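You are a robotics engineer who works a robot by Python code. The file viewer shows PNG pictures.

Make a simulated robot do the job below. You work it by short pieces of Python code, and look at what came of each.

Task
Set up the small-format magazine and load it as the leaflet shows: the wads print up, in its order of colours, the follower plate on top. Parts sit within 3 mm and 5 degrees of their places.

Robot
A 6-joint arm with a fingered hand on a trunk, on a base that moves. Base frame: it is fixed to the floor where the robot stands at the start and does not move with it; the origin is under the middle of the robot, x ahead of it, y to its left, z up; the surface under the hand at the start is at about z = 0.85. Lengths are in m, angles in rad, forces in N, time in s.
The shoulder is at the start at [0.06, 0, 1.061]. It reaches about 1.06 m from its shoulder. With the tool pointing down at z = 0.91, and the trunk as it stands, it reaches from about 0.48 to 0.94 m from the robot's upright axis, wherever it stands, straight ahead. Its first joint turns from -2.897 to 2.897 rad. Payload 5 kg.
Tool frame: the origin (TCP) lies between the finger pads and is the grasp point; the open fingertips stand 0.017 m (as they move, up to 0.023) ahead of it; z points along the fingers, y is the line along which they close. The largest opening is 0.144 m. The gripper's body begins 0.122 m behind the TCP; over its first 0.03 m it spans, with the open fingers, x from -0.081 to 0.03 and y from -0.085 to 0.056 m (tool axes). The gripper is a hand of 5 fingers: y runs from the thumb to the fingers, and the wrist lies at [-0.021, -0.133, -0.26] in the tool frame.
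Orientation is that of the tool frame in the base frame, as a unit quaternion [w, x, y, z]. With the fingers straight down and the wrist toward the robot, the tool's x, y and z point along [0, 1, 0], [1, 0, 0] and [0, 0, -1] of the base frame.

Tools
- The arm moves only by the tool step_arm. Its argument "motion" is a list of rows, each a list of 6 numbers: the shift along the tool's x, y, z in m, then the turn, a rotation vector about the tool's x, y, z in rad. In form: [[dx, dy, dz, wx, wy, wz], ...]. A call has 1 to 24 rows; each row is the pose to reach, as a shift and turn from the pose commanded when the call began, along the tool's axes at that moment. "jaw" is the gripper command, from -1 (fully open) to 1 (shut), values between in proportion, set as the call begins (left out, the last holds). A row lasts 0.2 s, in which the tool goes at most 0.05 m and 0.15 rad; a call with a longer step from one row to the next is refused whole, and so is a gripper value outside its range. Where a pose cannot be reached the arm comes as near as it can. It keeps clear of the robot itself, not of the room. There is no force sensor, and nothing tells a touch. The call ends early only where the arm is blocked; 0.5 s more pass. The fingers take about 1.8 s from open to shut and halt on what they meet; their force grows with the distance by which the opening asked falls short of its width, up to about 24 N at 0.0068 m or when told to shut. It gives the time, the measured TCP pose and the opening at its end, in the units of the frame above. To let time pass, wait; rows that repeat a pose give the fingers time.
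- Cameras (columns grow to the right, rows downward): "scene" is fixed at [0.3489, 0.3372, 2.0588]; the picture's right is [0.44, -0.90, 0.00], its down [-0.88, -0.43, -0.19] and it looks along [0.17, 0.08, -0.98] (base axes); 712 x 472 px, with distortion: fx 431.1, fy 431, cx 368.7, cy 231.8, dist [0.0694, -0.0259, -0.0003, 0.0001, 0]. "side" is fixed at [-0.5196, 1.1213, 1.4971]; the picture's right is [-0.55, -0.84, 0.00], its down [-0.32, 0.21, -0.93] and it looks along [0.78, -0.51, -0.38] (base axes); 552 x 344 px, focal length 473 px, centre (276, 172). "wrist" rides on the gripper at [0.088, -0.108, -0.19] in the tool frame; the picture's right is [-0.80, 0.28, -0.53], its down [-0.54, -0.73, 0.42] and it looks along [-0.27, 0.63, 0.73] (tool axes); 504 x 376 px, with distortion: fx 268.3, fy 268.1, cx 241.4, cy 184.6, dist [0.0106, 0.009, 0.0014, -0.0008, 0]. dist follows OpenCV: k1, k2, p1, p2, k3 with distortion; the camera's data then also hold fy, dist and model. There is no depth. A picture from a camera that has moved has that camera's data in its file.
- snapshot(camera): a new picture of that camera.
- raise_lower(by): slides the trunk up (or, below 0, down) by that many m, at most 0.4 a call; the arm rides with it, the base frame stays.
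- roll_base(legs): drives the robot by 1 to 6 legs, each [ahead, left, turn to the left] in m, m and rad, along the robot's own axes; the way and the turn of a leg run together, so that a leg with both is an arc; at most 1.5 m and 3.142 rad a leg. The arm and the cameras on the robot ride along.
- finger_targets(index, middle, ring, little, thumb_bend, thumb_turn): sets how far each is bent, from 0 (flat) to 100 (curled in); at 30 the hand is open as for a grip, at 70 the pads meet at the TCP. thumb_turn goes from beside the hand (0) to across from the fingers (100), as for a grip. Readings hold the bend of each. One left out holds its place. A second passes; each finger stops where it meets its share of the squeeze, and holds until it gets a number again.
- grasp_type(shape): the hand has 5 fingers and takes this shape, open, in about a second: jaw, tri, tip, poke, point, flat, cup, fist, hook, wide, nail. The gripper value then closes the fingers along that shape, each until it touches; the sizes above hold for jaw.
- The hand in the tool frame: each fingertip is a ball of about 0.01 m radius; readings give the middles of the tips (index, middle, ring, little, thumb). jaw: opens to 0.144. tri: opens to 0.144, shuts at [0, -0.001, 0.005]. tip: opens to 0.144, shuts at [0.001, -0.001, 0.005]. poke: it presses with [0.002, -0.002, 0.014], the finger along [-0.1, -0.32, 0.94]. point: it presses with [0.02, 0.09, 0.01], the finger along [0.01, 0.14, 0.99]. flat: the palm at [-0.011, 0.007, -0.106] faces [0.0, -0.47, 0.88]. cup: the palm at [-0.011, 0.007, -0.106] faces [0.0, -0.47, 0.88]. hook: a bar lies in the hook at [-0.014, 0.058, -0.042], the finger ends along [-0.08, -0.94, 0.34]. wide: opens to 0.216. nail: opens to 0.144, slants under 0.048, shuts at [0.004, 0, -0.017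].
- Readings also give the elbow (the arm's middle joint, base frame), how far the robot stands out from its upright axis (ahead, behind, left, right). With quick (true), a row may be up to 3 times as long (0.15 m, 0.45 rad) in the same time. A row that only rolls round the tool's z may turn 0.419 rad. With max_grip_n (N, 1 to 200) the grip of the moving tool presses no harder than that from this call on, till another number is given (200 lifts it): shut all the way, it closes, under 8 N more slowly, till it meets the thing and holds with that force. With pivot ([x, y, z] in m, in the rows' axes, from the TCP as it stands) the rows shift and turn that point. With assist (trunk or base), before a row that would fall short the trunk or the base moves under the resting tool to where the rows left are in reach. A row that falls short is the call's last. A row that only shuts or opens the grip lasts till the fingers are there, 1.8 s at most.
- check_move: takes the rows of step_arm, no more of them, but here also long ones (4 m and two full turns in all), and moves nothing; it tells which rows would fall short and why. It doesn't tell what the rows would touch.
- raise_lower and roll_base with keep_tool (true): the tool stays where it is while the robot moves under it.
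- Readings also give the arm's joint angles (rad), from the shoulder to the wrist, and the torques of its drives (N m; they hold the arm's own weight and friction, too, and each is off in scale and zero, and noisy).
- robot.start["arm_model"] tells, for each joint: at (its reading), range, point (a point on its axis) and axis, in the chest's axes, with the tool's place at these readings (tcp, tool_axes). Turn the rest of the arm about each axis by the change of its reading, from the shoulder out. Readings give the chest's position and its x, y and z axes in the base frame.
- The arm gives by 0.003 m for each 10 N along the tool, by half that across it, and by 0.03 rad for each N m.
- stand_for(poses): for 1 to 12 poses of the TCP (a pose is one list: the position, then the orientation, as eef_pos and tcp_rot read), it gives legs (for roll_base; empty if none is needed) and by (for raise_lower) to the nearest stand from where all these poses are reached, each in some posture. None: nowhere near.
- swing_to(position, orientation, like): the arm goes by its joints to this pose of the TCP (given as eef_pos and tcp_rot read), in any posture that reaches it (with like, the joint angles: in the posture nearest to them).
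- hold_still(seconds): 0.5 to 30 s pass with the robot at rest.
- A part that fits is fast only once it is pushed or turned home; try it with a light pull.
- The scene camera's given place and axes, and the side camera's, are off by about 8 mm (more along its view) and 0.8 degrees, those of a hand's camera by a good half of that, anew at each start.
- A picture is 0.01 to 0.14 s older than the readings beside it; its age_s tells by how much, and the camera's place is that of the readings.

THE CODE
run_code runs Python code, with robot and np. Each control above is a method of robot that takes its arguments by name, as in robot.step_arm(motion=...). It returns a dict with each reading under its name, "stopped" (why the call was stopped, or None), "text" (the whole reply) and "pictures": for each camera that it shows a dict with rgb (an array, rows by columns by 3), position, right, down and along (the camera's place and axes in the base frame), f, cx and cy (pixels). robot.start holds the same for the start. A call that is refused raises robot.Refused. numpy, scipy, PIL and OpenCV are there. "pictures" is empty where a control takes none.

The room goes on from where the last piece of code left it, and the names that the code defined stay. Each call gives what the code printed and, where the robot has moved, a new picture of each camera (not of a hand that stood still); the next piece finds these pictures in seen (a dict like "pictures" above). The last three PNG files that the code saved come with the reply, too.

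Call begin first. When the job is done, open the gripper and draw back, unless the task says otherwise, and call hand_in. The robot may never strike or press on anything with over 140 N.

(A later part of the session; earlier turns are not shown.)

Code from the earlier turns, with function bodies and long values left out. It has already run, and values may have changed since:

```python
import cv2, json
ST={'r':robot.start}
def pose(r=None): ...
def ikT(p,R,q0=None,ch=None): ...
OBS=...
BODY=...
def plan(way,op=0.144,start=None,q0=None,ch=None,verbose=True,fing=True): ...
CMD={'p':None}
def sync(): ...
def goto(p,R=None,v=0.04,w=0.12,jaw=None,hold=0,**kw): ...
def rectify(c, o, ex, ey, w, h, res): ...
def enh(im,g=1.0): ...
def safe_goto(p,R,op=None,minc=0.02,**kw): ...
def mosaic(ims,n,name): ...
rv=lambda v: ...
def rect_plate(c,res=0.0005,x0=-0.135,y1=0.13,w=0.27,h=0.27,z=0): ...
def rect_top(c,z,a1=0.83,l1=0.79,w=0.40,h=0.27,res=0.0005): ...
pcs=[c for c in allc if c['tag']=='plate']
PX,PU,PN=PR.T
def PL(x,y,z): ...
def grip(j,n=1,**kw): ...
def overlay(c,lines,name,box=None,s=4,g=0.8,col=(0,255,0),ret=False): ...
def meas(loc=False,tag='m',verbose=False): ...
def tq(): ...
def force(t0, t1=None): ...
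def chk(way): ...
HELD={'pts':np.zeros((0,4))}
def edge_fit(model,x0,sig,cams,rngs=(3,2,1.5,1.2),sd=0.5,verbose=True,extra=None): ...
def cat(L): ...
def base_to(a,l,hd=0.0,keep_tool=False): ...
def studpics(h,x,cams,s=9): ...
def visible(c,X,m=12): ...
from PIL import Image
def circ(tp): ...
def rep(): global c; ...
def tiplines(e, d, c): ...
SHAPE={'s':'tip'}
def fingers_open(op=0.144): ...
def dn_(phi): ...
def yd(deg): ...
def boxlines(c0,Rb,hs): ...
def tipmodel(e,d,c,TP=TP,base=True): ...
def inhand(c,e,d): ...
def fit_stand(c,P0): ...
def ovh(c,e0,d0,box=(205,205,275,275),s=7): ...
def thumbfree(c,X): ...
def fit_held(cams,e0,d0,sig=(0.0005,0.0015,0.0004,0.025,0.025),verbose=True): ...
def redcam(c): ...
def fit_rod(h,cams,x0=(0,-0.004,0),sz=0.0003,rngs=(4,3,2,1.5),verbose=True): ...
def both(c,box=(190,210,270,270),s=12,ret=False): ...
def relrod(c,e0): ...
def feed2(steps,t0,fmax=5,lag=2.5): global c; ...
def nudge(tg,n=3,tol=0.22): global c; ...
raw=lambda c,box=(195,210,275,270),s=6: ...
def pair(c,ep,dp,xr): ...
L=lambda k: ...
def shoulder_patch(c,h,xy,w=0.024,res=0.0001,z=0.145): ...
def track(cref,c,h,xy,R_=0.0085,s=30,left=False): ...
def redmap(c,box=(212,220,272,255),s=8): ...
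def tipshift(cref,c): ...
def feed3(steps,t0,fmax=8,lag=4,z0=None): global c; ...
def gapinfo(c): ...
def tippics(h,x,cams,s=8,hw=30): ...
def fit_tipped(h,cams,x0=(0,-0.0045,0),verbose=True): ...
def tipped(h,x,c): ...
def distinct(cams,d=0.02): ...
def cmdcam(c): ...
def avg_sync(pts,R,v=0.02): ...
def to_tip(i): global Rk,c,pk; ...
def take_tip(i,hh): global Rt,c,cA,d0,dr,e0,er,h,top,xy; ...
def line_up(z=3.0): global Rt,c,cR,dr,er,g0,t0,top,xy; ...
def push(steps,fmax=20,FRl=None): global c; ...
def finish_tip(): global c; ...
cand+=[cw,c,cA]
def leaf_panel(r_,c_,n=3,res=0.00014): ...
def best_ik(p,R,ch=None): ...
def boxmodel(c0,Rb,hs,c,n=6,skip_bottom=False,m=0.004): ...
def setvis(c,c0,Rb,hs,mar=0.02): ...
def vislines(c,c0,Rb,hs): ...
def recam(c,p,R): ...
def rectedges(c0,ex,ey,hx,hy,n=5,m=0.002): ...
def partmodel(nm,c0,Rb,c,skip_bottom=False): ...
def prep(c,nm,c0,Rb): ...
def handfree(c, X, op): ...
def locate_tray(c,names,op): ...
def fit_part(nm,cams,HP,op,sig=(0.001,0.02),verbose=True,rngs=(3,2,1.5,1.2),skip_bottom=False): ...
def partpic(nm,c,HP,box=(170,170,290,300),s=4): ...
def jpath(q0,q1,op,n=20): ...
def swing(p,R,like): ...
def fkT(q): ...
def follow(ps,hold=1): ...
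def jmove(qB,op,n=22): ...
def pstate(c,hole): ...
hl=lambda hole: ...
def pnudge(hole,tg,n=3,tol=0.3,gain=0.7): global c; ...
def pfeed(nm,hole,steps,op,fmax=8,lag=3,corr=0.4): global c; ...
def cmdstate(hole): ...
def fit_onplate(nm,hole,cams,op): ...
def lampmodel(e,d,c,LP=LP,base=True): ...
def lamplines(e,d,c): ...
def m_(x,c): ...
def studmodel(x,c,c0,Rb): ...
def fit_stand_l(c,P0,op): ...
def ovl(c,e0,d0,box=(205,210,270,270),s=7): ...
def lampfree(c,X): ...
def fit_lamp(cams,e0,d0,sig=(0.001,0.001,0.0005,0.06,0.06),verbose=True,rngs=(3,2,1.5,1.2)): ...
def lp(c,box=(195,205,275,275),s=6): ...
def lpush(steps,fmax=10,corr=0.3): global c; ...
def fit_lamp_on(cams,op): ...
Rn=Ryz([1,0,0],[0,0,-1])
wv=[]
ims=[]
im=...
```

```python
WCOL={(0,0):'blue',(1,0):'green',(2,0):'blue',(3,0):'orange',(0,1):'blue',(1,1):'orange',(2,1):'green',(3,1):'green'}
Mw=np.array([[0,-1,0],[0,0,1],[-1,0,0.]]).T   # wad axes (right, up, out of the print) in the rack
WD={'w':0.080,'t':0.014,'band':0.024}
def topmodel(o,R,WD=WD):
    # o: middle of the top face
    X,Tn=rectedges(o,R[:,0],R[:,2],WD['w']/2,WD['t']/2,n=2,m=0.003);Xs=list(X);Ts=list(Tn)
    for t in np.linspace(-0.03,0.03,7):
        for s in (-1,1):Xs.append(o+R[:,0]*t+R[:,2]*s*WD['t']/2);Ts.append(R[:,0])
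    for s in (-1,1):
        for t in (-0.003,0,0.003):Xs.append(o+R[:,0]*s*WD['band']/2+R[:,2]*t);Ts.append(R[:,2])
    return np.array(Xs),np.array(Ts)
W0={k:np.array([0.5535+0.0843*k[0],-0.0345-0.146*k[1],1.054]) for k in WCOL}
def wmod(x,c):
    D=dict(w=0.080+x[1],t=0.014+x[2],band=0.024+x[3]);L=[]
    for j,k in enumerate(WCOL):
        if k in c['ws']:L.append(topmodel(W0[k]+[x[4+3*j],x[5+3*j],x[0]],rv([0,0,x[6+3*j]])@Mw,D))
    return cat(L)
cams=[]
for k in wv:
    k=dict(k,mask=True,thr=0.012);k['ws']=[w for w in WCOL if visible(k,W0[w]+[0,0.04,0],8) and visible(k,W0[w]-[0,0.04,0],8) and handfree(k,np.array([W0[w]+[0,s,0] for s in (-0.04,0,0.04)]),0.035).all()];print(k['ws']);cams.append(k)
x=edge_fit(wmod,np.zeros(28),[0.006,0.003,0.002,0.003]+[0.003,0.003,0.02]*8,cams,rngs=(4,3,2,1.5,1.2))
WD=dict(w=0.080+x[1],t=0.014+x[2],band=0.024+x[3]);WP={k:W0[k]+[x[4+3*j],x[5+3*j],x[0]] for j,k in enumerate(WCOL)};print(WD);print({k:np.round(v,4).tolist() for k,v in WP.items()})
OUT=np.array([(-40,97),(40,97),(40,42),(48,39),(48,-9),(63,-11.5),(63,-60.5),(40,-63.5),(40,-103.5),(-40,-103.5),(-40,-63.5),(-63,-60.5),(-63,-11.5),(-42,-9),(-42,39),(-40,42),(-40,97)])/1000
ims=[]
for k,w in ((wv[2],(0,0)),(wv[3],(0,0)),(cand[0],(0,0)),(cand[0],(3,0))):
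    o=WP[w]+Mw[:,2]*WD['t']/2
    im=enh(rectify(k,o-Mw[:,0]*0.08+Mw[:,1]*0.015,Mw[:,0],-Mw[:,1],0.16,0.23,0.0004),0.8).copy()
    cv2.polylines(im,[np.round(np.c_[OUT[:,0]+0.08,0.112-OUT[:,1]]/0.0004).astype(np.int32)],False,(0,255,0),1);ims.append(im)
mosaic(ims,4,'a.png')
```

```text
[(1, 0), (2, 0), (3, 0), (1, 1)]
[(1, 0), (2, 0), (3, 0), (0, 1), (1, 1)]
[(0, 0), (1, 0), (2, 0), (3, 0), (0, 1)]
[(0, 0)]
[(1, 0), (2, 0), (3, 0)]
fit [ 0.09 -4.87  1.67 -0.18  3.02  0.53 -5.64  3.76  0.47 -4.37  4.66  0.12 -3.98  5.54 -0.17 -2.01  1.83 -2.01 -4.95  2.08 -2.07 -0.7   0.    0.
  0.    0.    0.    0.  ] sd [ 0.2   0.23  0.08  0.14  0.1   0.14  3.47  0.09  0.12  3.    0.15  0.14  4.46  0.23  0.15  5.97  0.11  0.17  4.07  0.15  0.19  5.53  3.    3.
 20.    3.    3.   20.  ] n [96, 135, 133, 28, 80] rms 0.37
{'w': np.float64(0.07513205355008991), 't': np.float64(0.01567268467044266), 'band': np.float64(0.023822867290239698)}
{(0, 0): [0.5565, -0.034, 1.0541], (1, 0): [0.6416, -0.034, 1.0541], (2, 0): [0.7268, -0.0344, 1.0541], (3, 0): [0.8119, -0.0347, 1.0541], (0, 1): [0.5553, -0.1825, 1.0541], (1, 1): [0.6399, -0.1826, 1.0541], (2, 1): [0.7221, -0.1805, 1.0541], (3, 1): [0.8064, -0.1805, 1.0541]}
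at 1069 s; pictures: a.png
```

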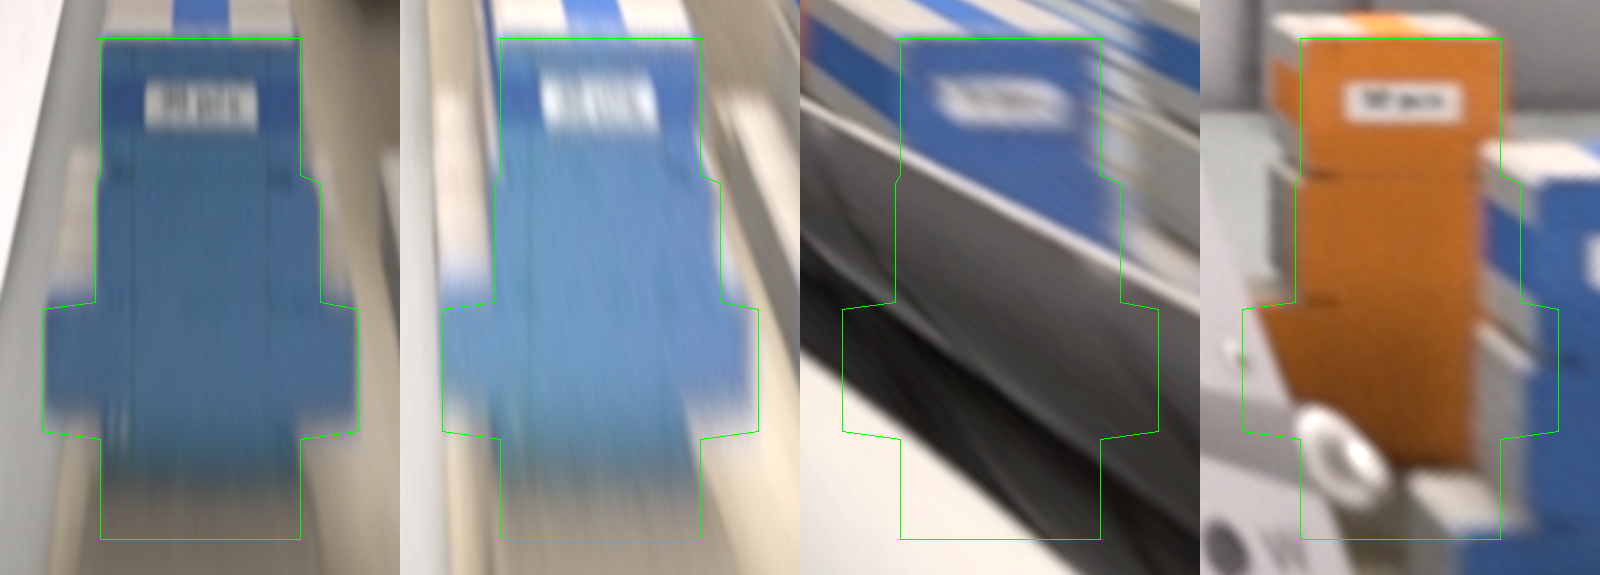

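```python
WP[(2,1)]=np.array([0.7250,-0.1830,1.0541]);WP[(3,1)]=np.array([0.8100,-0.1833,1.0541])
del OBS['rack']
I3=np.eye(3)
OBS['rackbase']=(np.array([0.683,-0.108,0.868]),I3,np.array([0.16,0.135,0.018]))
for k,o in WP.items():
    OBS['w%d%dt'%k]=(o+[0,-0.003,-0.1],I3,np.array([0.008,0.045,0.1]));OBS['w%d%dw'%k]=(o+[0,0,-0.133],I3,np.array([0.008,0.063,0.025]))
OBS['follower']=(np.array([0.61,0.165,0.865]),I3,np.array([0.065,0.105,0.015]))
WT=0.015
def wadpts(HW):
    P_=[]
    for a,b in zip(OUT[:-1],OUT[1:]):
        for t in np.linspace(0,1,max(2,int(np.linalg.norm(b-a)/0.015)),endpoint=False):
            q=a+(b-a)*t;q=q-np.sign(q-[0,-0.01])*0.005;P_.append(np.r_[HW[0]+HW[1]@[q[0],q[1]-0.097,0],0.0075])
    return np.array(P_)
GD=0.013
RkW=Rn@rv([np.radians(-3),0,0]);eW=np.array([0,-0.001,0.005])
HW0=(eW+RkW.T@np.array([0,0,GD]),RkW.T@Mw)     # wad's top middle and axes in the tool
Pw=np.array([PX,PU,PN]).T
def wpose(HW,X,Y,Z,tilt=0):
    # tool pose for the wad's bottom back edge at plate (X,Y,Z), the top raised by tilt (deg)
    Rw_=rv(PX*np.radians(tilt))@Pw;o=PL(X,Y,Z)+Rw_@[0,0.2005,WT/2];R=Rw_@HW[1].T;return o-R@HW[0],R
def wad_way(k,HW,n):
    o=WP[k];pk=o-RkW@HW[0];zs=WT*n
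    return pk,[(pk+[0,0,0.05],RkW),(pk+[0,0,0.225],RkW),wpose(HW,0.06,-0.06,0.26,15),wpose(HW,0,-0.1015,0.20,0),wpose(HW,0,-0.1015,zs+0.055,0),wpose(HW,0,-0.1015,zs+0.002,13)]
SHAPE['s']='tri'
def strip(k):
    return {n:OBS.pop(n) for n in ('w%d%dt'%k,'w%d%dw'%k)}
for k in ((1,0),(3,1),(0,1),(3,0)):
    sv_=strip(k);HELD['pts']=wadpts(HW0);pk,way=wad_way(k,HW0,0);q0,e_=ikT(pk,RkW,np.array([0.4,0.1,0,2.1,0.5,0.5,-1.0]));print(k,np.round(q0,2))
    plan(way[:4] if k!=(1,0) else way,op=0.015,start=(pk,RkW),q0=q0);OBS.update(sv_)
HELD['pts']=np.zeros((0,4))
```

```text
(1, 0) [ 0.39 -0.1   0.    2.37  0.77  0.37 -1.24]
ik 0.0000 dq 0.11 [ 0.39 -0.19  0.    2.31  0.49  0.5  -1.  ] {'table': (0.018, 50), 'rackbase': (-0.018, 50), 'w00t': (0.038, 20), 'w20t': (0.04, 14), 'w11t': (0.041, 43), 'w11w': (0.02, 45), 'follower': (0.045, 59)}
ik 0.0000 dq 0.08 [ 0.39 -0.31  0.    1.98  0.07  0.98 -0.79] {'rackbase': (0.035, 50), 'w11t': (0.041, 43), 'w11w': (0.03, 46)}
ik 0.0000 dq 0.09 [-0.09 -0.12  0.    1.61 -0.51  1.62 -0.39] {'rod_lr': (0.046, 55), 'w00t': (0.054, 50)}
ik 0.0000 dq 0.06 [-0.17  0.29  0.    1.36 -0.55  1.75 -0.36] {'rod_ur': (0.02, 35), 'rod_lr': (0.019, 47), 'rod_ul': (0.02, 70), 'rod_ll': (0.019, 58)}
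ik 0.0000 dq 0.06 [-0.14  0.68  0.    1.01 -0.53  1.71 -0.37] {'plate': (0.013, 16), 'rod_ur': (-0.001, 35), 'rod_lr': (-0.003, 47), 'rod_ul': (-0.001, 70), 'rod_ll': (-0.003, 58), 'counter': (0.05, 70), 'sensor': (0.038, 38), 'lamp': (0.048, 34)}
ik 0.0000 dq 0.12 [-0.16  0.47  0.    1.35 -0.4   1.25 -0.17] {'plate': (0.003, 54), 'rod_ur': (-0.001, 34), 'rod_lr': (-0.005, 47), 'rod_ul': (-0.001, 71), 'rod_ll': (-0.005, 58), 'counter': (0.041, 70), 'sensor': (0.039, 38), 'lamp': (0.048, 34)}
(3, 1) [ 0.52  0.45  0.    1.67  0.57  0.59 -1.22]
ik 0.0000 dq 0.05 [ 0.52  0.39  0.    1.62  0.44  0.68 -1.12] {'table': (0.018, 50), 'board': (0.015, 7), 'rackbase': (-0.018, 50), 'w30t': (0.035, 59), 'w30w': (0.02, 59), 'w21t': (0.038, 20)}
ik 0.0000 dq 0.05 [ 0.52  0.32  0.    1.29  0.11  1.11 -0.96] {'board': (0.015, 7), 'rackbase': (0.035, 50), 'w30t': (0.035, 59), 'w30w': (0.03, 59)}
ik 0.0000 dq 0.04 [-0.09 -0.12  0.    1.61 -0.51  1.62 -0.39] {'board': (0.048, 43), 'rod_ur': (0.05, 61), 'rod_lr': (0.047, 55), 'w20t': (0.035, 54), 'w30t': (0.045, 55), 'w21t': (0.035, 50), 'w10t': (0.052, 50)}
ik 0.0000 dq 0.06 [-0.17  0.29  0.    1.36 -0.55  1.75 -0.36] {'rod_ur': (0.02, 35), 'rod_lr': (0.019, 47), 'rod_ul': (0.02, 70), 'rod_ll': (0.019, 58)}
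(0, 1) [ 0.88 -0.05  0.    2.32  0.8   0.74 -1.82]
ik 0.0000 dq 0.06 [ 0.88 -0.13  0.    2.26  0.63  0.84 -1.67] {'table': (0.018, 50), 'rackbase': (-0.018, 50), 'w00t': (0.035, 59), 'w00w': (0.02, 59), 'w11t': (0.039, 14)}
ik 0.0000 dq 0.06 [ 0.88 -0.26  0.    1.93  0.26  1.25 -1.42] {'rackbase': (0.035, 50), 'w00t': (0.035, 59), 'w00w': (0.03, 59)}
ik 0.0000 dq 0.08 [-0.09 -0.12  0.    1.61 -0.51  1.62 -0.39] {'w00t': (0.032, 55)}
ik 0.0000 dq 0.06 [-0.17  0.29  0.    1.36 -0.55  1.75 -0.36] {'rod_ur': (0.02, 35), 'rod_lr': (0.019, 47), 'rod_ul': (0.02, 70), 'rod_ll': (0.019, 58)}
(3, 0) [ 0.26  0.31  0.    1.87  0.45  0.38 -0.82]
ik 0.0000 dq 0.06 [ 0.26  0.25  0.    1.82  0.29  0.49 -0.7 ] {'table': (0.018, 50), 'plate': (0.029, 62), 'rackbase': (-0.018, 50), 'w20t': (0.038, 20), 'w31t': (0.041, 43), 'w31w': (0.02, 45)}
ik 0.0000 dq 0.05 [ 0.26  0.15  0.    1.51 -0.02  0.95 -0.61] {'plate': (0.029, 62), 'sensor': (0.04, 62), 'lamp': (0.049, 62), 'rackbase': (0.035, 50), 'w31t': (0.041, 43), 'w31w': (0.03, 46)}
ik 0.0000 dq 0.05 [-0.09 -0.12  0.    1.61 -0.51  1.62 -0.39] {'plate': (0.052, 55), 'rod_ur': (0.012, 61), 'rod_lr': (0.033, 55), 'sensor': (0.021, 59), 'lamp': (0.013, 59), 'w20t': (0.036, 50), 'w10t': (0.054, 50)}
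ik 0.0000 dq 0.06 [-0.17  0.29  0.    1.36 -0.55  1.75 -0.36] {'rod_ur': (0.02, 35), 'rod_lr': (0.019, 47), 'rod_ul': (0.02, 70), 'rod_ll': (0.019, 58)}
at 1069 s; pictures: none, as the robot has not moved
```

```python
import inspect
from PIL import Image
for cam in ('scene','side','wrist'):
    r=robot.snapshot(camera=cam)
    im=r['pictures'][cam]['rgb']
    Image.fromarray(im).resize((im.shape[1]*2,im.shape[0]*2),Image.LANCZOS).save('/tmp/cur_%s.png'%cam)
print(r['text'])
print(OBS.keys())
```

```text
taken
dict_keys(['table', 'wall', 'leaf', 'plate', 'tray', 'board', 'printer', 'rod_ur', 'rod_lr', 'rod_ul', 'rod_ll', 'counter', 'sensor', 'lamp', 'rackbase', 'w00t', 'w00w', 'w20t', 'w20w', 'w11t', 'w11w', 'w21t', 'w21w', 'follower', 'w10t', 'w10w', 'w31t', 'w31w', 'w01t', 'w01w', 'w30t', 'w30w'])
at 1069 s; pictures: cur_scene.png, cur_side.png, cur_wrist.png
```

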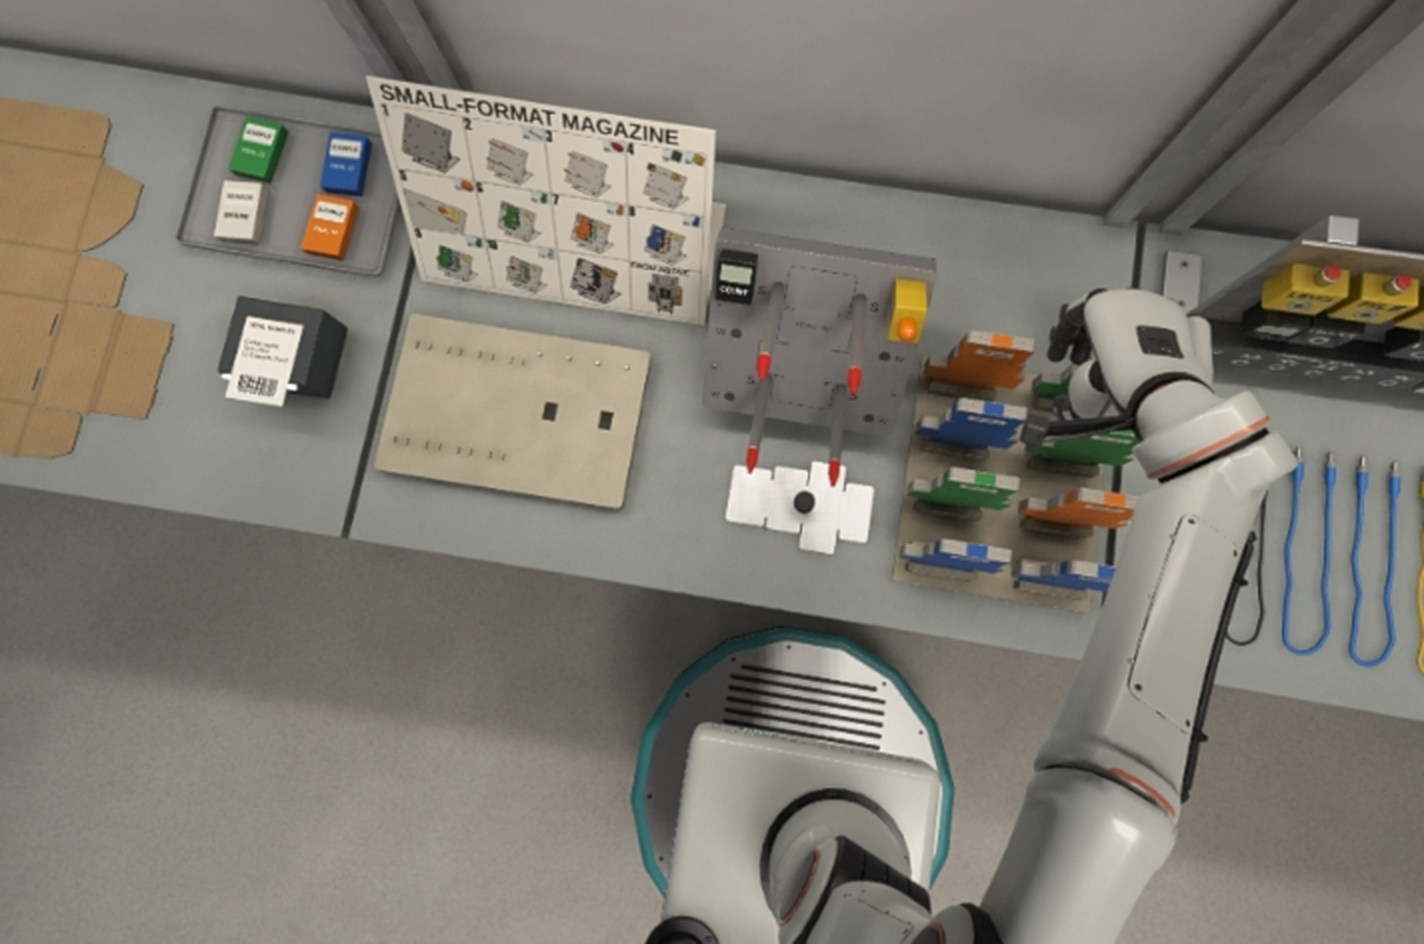

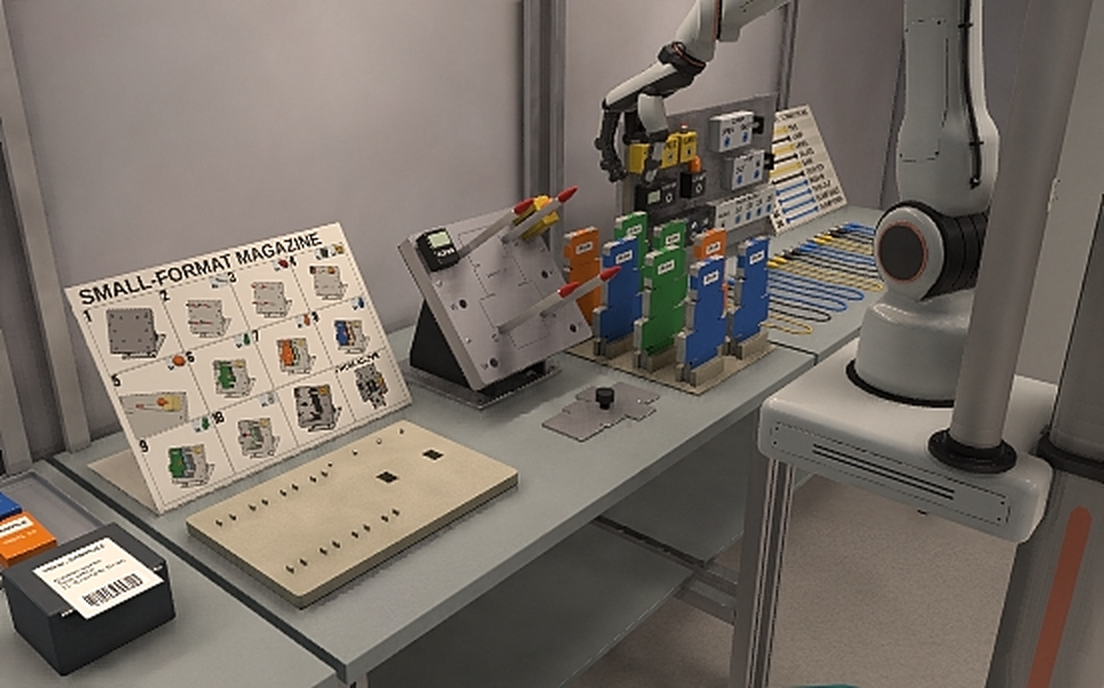

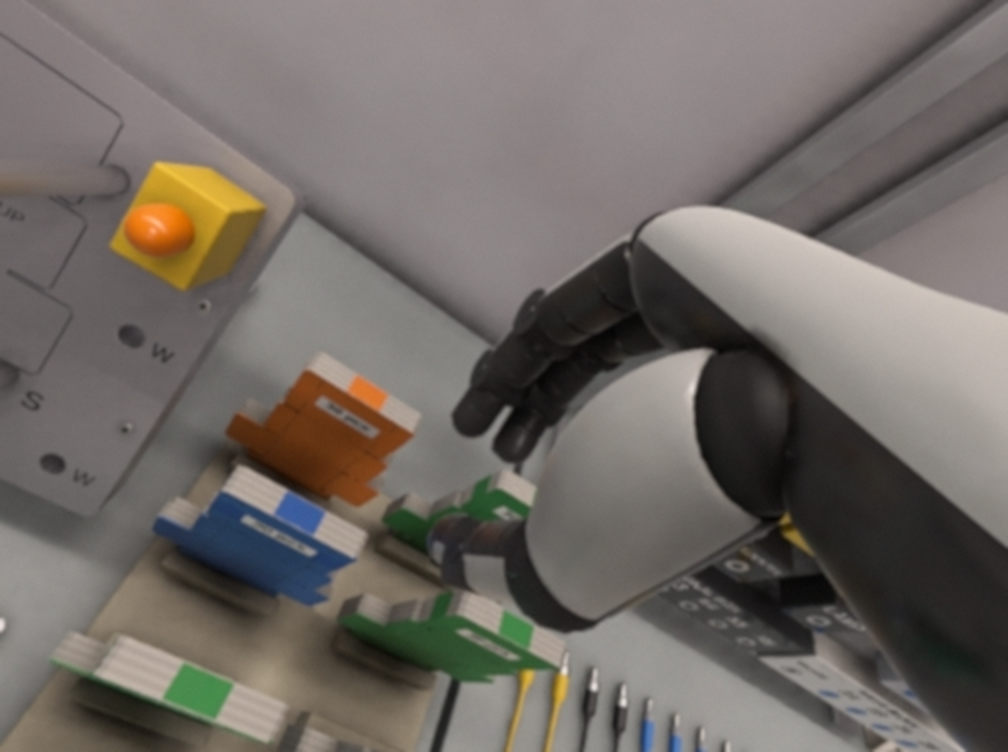

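```python
ims=[]
for (r_,c_) in [(1,1),(1,2),(1,3),(2,0),(2,1),(2,2),(2,3)]:
    ims.append(leaf_panel(r_,c_,1,res=0.0002)[0])
h=max(i.shape[0] for i in ims);w=max(i.shape[1] for i in ims)
M=np.zeros((2*h,4*w,3),np.uint8)
for i,im in enumerate(ims):
    M[(i//4)*h:(i//4)*h+im.shape[0],(i%4)*w:(i%4)*w+im.shape[1]]=im
Image.fromarray(M).save('/tmp/leaf.png');print(M.shape)
```

```text
[943, 800, 773]
[1108, 870, 788]
[689]
[1177, 891, 868]
[1337, 1023, 1019]
[1168, 1130, 1095]
[978, 699, 574]
(878, 2100, 3)
at 1069 s; pictures: none, as the robot has not moved
```

View /tmp/leaf.png

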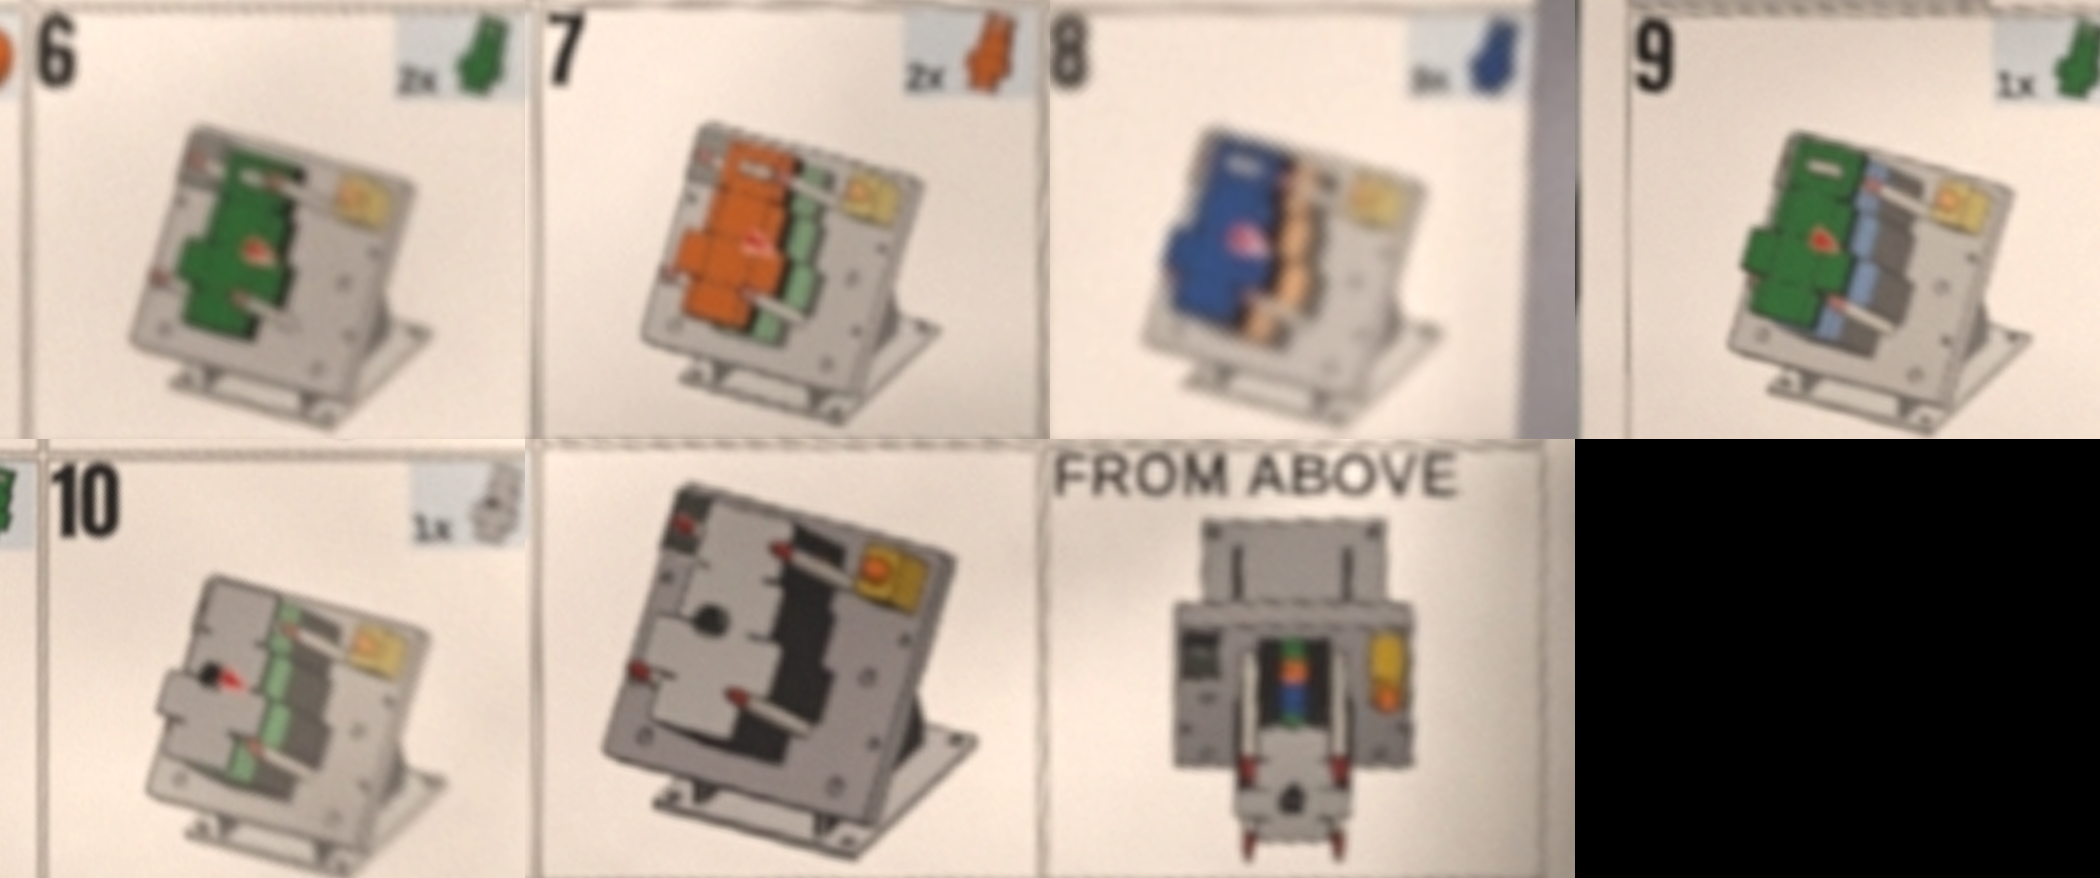

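```python
import os
print(os.getcwd())
k=(1,0);pk,way=wad_way(k,HW0,0)
sync()
print(pk,pose()[0],ST['r']['joint angles'])
print(chk([(pk+[0,0,0.06],RkW),(pk,RkW)]+way))
grip(0.5,1,max_grip_n=200)
safe_goto(pk+[0,0,0.06],RkW,op=0.036,minc=0.012,v=0.03,hold=1)
safe_goto(pk+[0,0,0.035],RkW,op=0.036,minc=0.005,v=0.015,hold=1)
c=meas(False)
print(c['tp']-CMD['p'],c['tips'])
def toplines(o,R,WD=WD):
    w,t=WD['w']/2,WD['t']/2;b=WD['band']/2
    f=lambda L:np.array([o+R@np.array(x) for x in L])
    return [f([(-w,0,-t),(w,0,-t),(w,0,t),(-w,0,t),(-w,0,-t)]),f([(-b,0,-t),(-b,0,t)]),f([(b,0,-t),(b,0,t)])]
overlay(c,toplines(WP[k],Mw),'w1.png',s=2.5)
print(WD)
```

```text
/workdir/runs/start0
[ 0.6423 -0.034   1.0461] [ 0.7421 -0.0793  1.1611] [0.387, 0.073, 0.0, 1.85, 0.19, 0.752, -0.826]
every row is in reach
fingertips at the last pose, as now bent (base frame): [[0.729, 0.431, 1.104], [0.736, 0.408, 1.104], [0.739, 0.385, 1.197], [0.746, 0.369, 1.206], [0.682, 0.405, 1.127]]
[-0.0014 -0.0015 -0.002 ] [[ 0.0116  0.0277  0.0059]
 [-0.0123  0.0283  0.006 ]
 [-0.0353 -0.0112 -0.0791]
 [-0.0518 -0.0113 -0.0876]
 [-0.0002 -0.0286  0.004 ]]
{'w': np.float64(0.07513205355008991), 't': np.float64(0.01567268467044266), 'band': np.float64(0.023822867290239698)}
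at 1071 s; pictures: scene, wrist, side, w1.png
```

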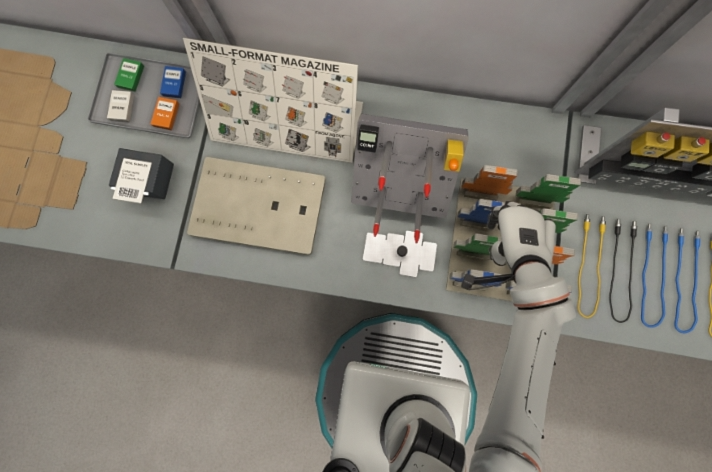

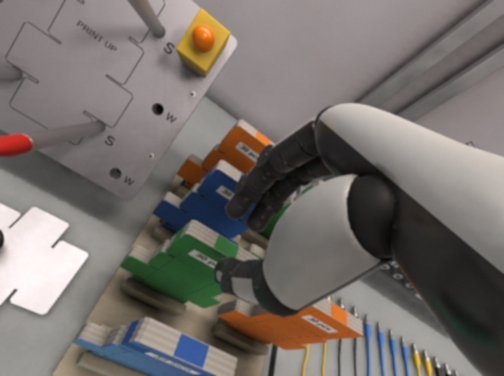

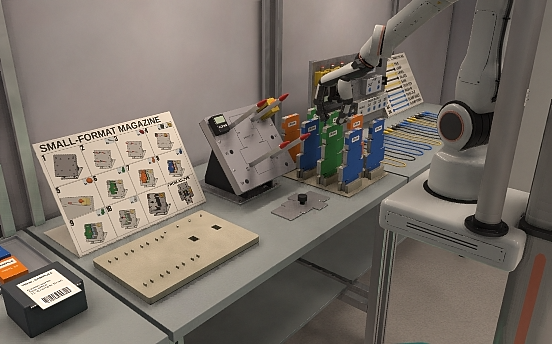

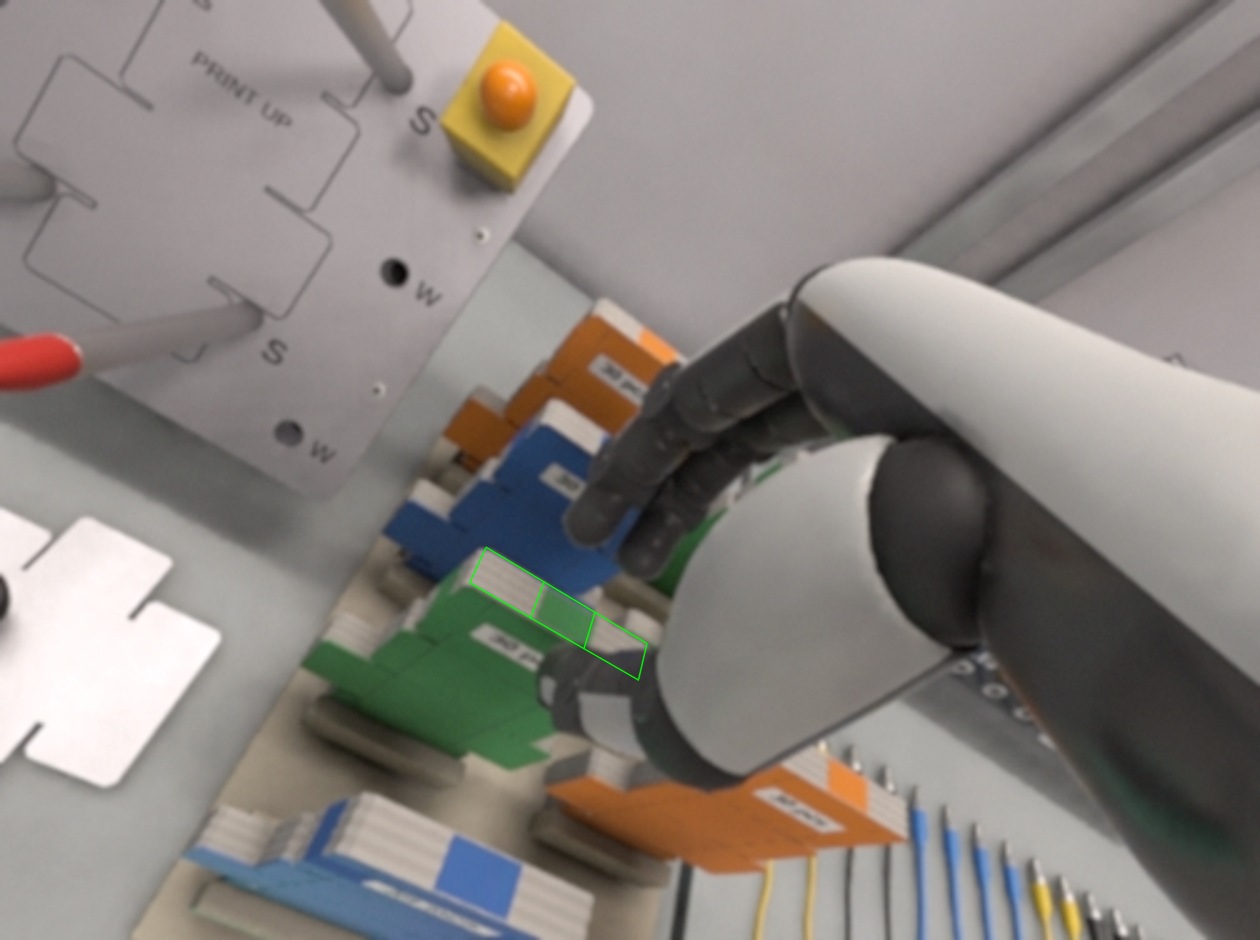

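```python
avg_sync([pk+[0,0,0.03],pk+[0,0,0.02],pk+[0,0,0.012]],RkW,v=0.012)
goto(pk,RkW,v=0.008,hold=2)
c0=meas(False);t0=tq()
print(c0['tp']-pk)
r=grip(1,3,max_grip_n=7)
print(r['text'])
c1=meas(False)
print(force(t0))
a=overlay(c0,toplines(WP[k],Mw),None,box=(110,160,330,340),s=4,ret=True);b=overlay(c1,toplines(WP[k],Mw),None,box=(110,160,330,340),s=4,ret=True)
Image.fromarray(np.hstack([a,b])).save('w1.png')
```

```text
offsets [[-0.6, -1.1, -1.3], [-1.0, -0.4, -1.9], [-0.8, -0.7, -0.8]] [-0.11 -0.22 -0.25]
[ 0.0002 -0.0008 -0.0007]
clock: 1076.1
eef_pos: [0.6245, 0.1544, 1.0457]
tcp_rot: [0.018, 0.596, 0.803, 0.022]
opening: 0.0103
shape: tri
bend: [68.0, 68.0, 100.0, 100.0, 66.0, 100.0]
fingertips: [[0.0127, 0.014, 0.0061], [-0.0119, 0.0136, 0.0061], [-0.0349, -0.0089, -0.0894], [-0.0516, -0.009, -0.0972], [-0.0003, -0.0182, 0.0037]]
joint angles: [0.386, -0.106, 0.0, 2.377, 0.791, 0.365, -1.248]
joint torques: [1.5, -17.42, 1.19, -23.4, 1.0, -0.55, 0.09]
elbow: [0.1497, 0.1239, 1.5333]
joints allow a turn about the tool's z of: [0.0, -1.745]
trunk travel left (down, up): [-0.586, 0.004]
robot x, y, heading: [0.0943, 0.1049, 0.294]
stands out: [0.593, 0.319, 0.319, 0.319]
chest position: [0.0923, 0.1054, 1.1763]
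chest axes: [[0.9566, 0.2914, -0.0005], [-0.2914, 0.9566, -0.0001], [0.0004, 0.0003, 1.0]]
[-3.0945  0.4057  1.7211]
at 1076 s; pictures: scene, wrist, side, w1.png
```

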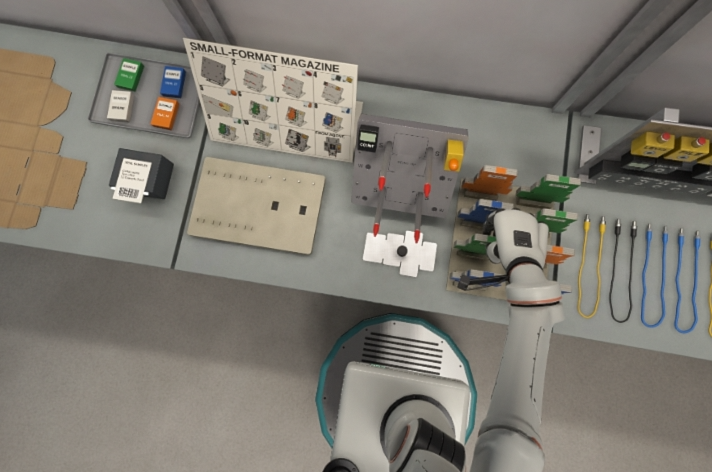

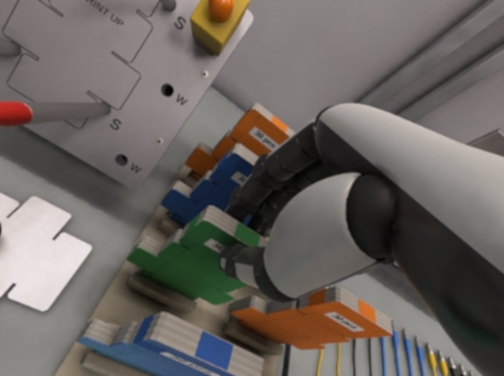

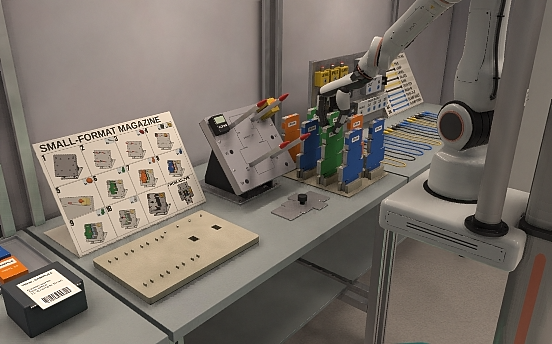

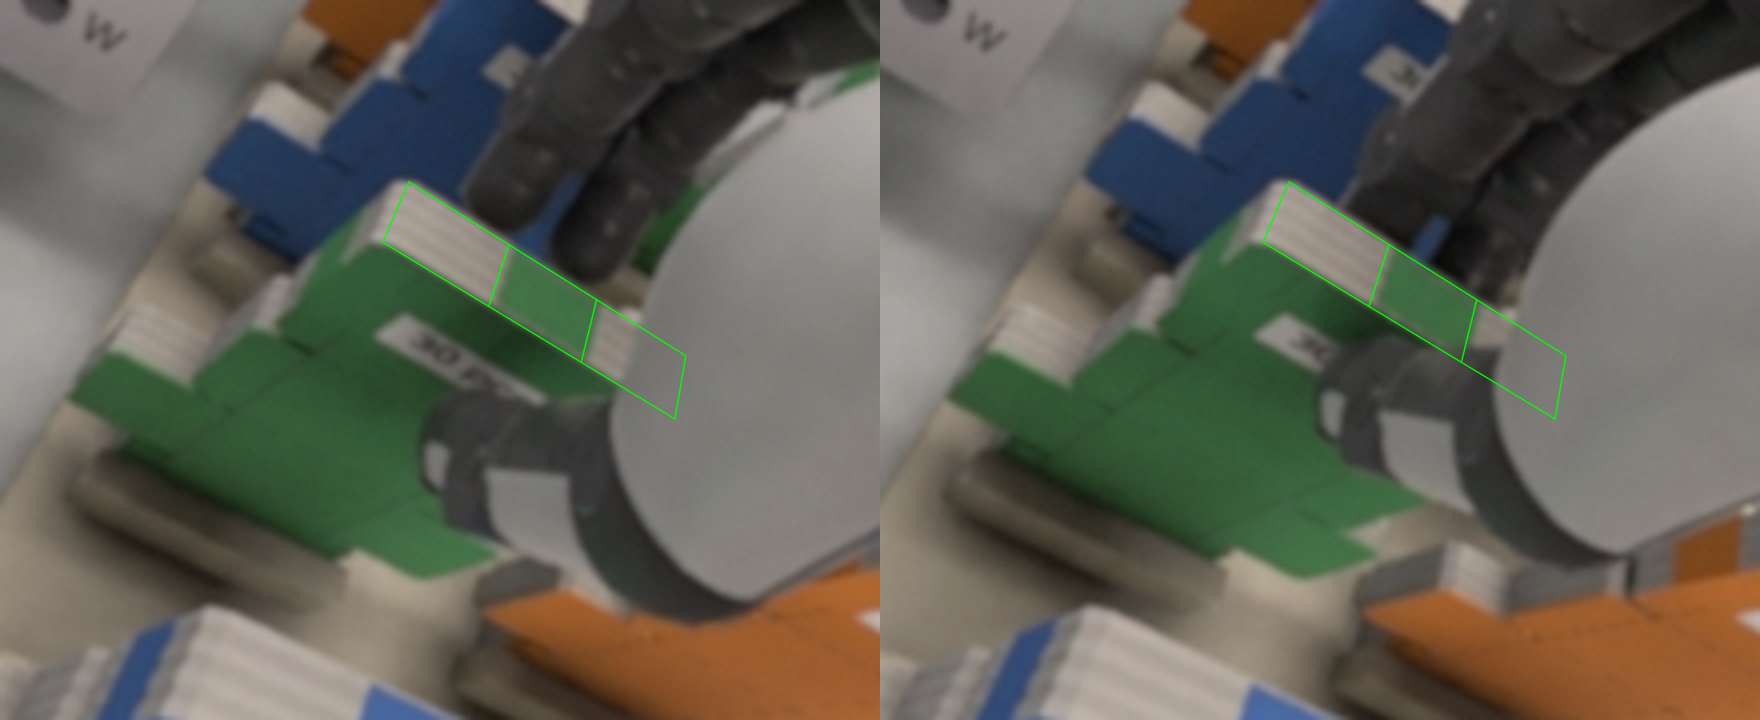

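```python
r=grip(1,3,max_grip_n=18)
print(r['opening'],r['fingertips'])
c2=meas(False);t0=tq()
for dz in (0.004,0.010,0.025,0.05):
    goto(pk+[0,0,dz],RkW,v=0.006,hold=1);print(dz,np.round(force(t0),1),ST['r']['opening'])
c3=meas(False)
def inhand(c,HW): return c['tp']+c['tR']@HW[0],c['tR']@HW[1]
HWg=(c1['tR'].T@(WP[k]-c1['tp']),c1['tR'].T@Mw);print(HWg)
def facelines(o,R,z=WT/2):
    return [np.array([o+R@[x,y-0.097,z] for x,y in OUT])]
a=overlay(c2,toplines(*inhand(c2,HWg))+facelines(*inhand(c2,HWg)),None,box=(110,160,330,340),s=4,ret=True);b=overlay(c3,toplines(*inhand(c3,HWg))+facelines(*inhand(c3,HWg)),None,box=(110,160,330,340),s=4,ret=True)
Image.fromarray(np.hstack([a,b])).save('w1.png')
```

```text
0.0093 [[0.013, 0.0128, 0.006], [-0.0132, 0.0138, 0.0052], [-0.0349, -0.0071, -0.0919], [-0.0534, -0.0081, -0.1003], [-0.0002, -0.0171, 0.0049]]
0.004 [-3.2  0.4  0.3] 0.009
0.01 [-4.5  1.3  1.7] 0.009
0.025 [-4.   0.6  0.8] 0.009
0.05 [-9.6  1.5  3.5] 0.009
(array([ 0.0007, -0.0005, -0.0086]), array([[-1.    , -0.0023, -0.0044],
       [ 0.0043,  0.0555, -0.9985],
       [ 0.0025, -0.9985, -0.0555]]))
at 1081 s; pictures: scene, wrist, side, w1.png
```

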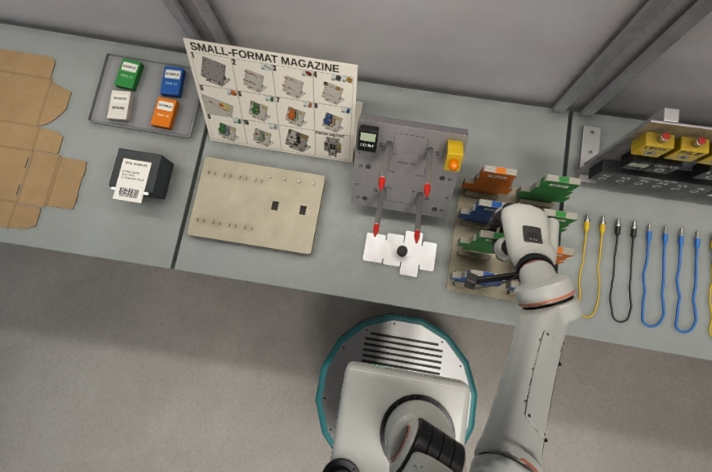

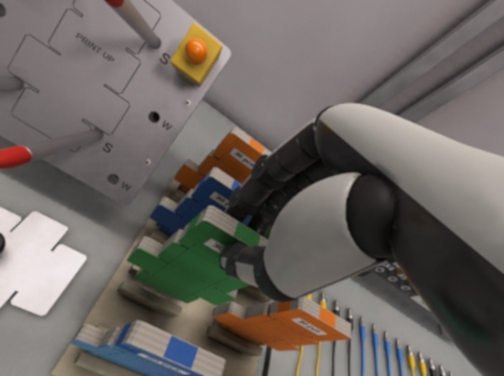

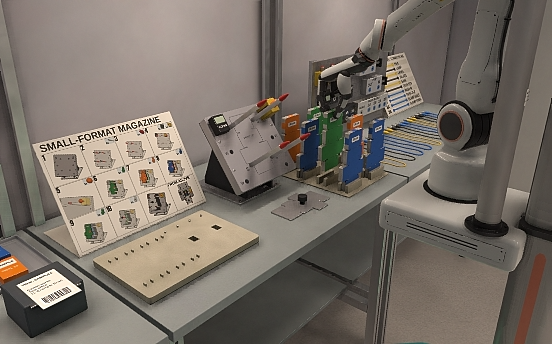

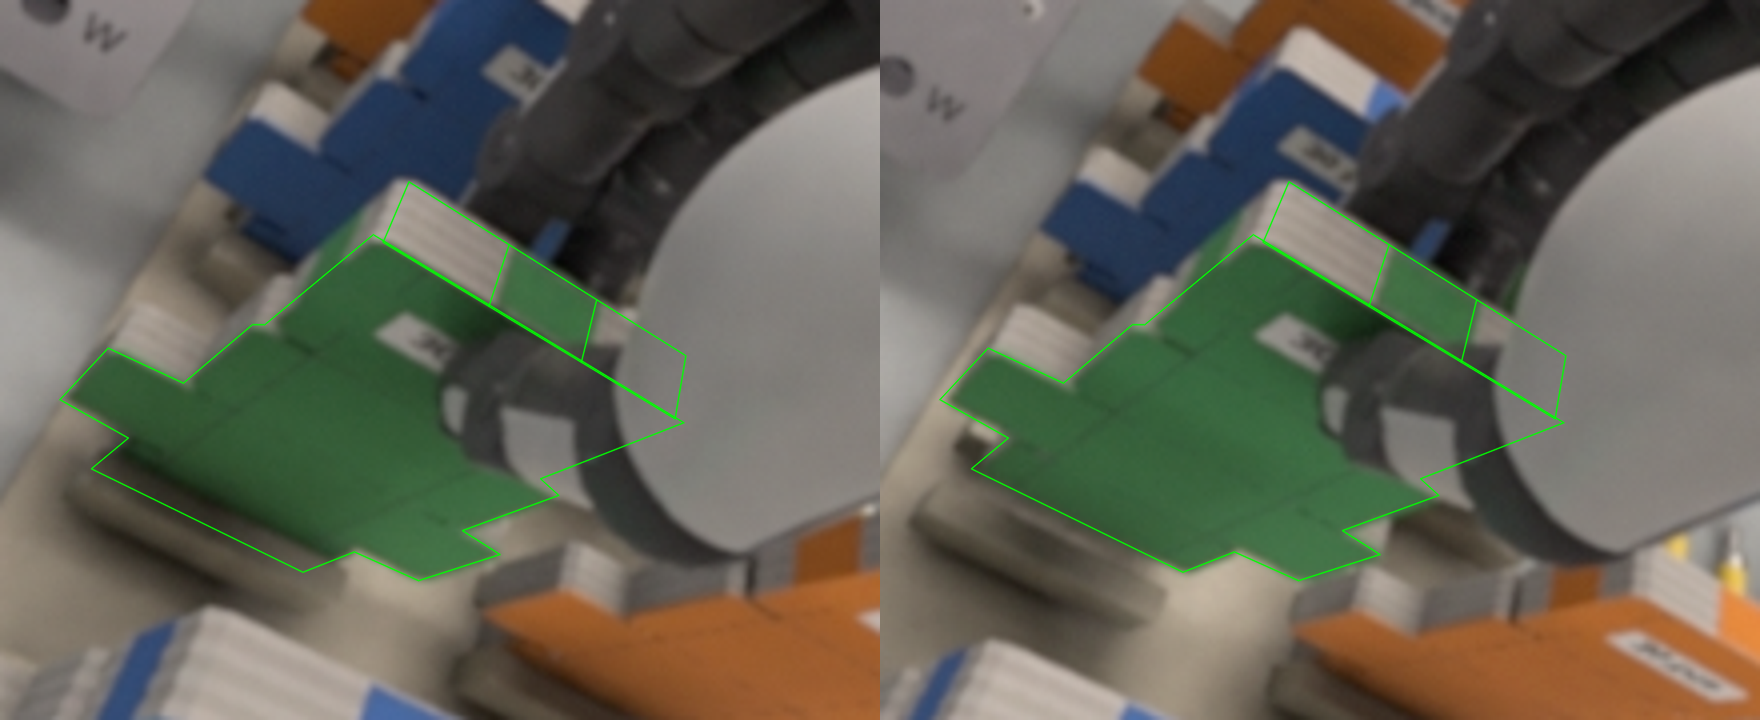

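```python
st10=strip(k)
HELD['pts']=wadpts(HWg)
goto(pk+[0,0,0.14],RkW,v=0.025,hold=1);c4=meas(False)
goto(pk+[0,0,0.225],RkW,v=0.025,hold=1);c5=meas(False)
a=overlay(c4,toplines(*inhand(c4,HWg))+facelines(*inhand(c4,HWg)),None,box=(110,185,290,320),s=5,ret=True);b=overlay(c5,[],None,box=(110,185,290,320),s=5,ret=True)
Image.fromarray(np.hstack([a,b])).save('w1.png')
print(BODY)
print(ST['r']['joint angles'])
```

```text
[[ 0.088 -0.108 -0.19   0.03 ]
 [ 0.05  -0.12  -0.22   0.03 ]
 [-0.021 -0.133 -0.26   0.05 ]
 [-0.021 -0.091 -0.204  0.045]
 [-0.021 -0.05  -0.15   0.04 ]
 [ 0.005  0.03  -0.11   0.025]
 [-0.025  0.03  -0.11   0.025]
 [-0.058  0.025 -0.115  0.024]
 [ 0.    -0.01  -0.13   0.032]
 [-0.05  -0.01  -0.135  0.03 ]
 [ 0.    -0.05  -0.11   0.03 ]]
[0.391, -0.312, 0.0, 1.983, 0.077, 0.983, -0.798]
at 1084 s; pictures: scene, wrist, side, w1.png
```

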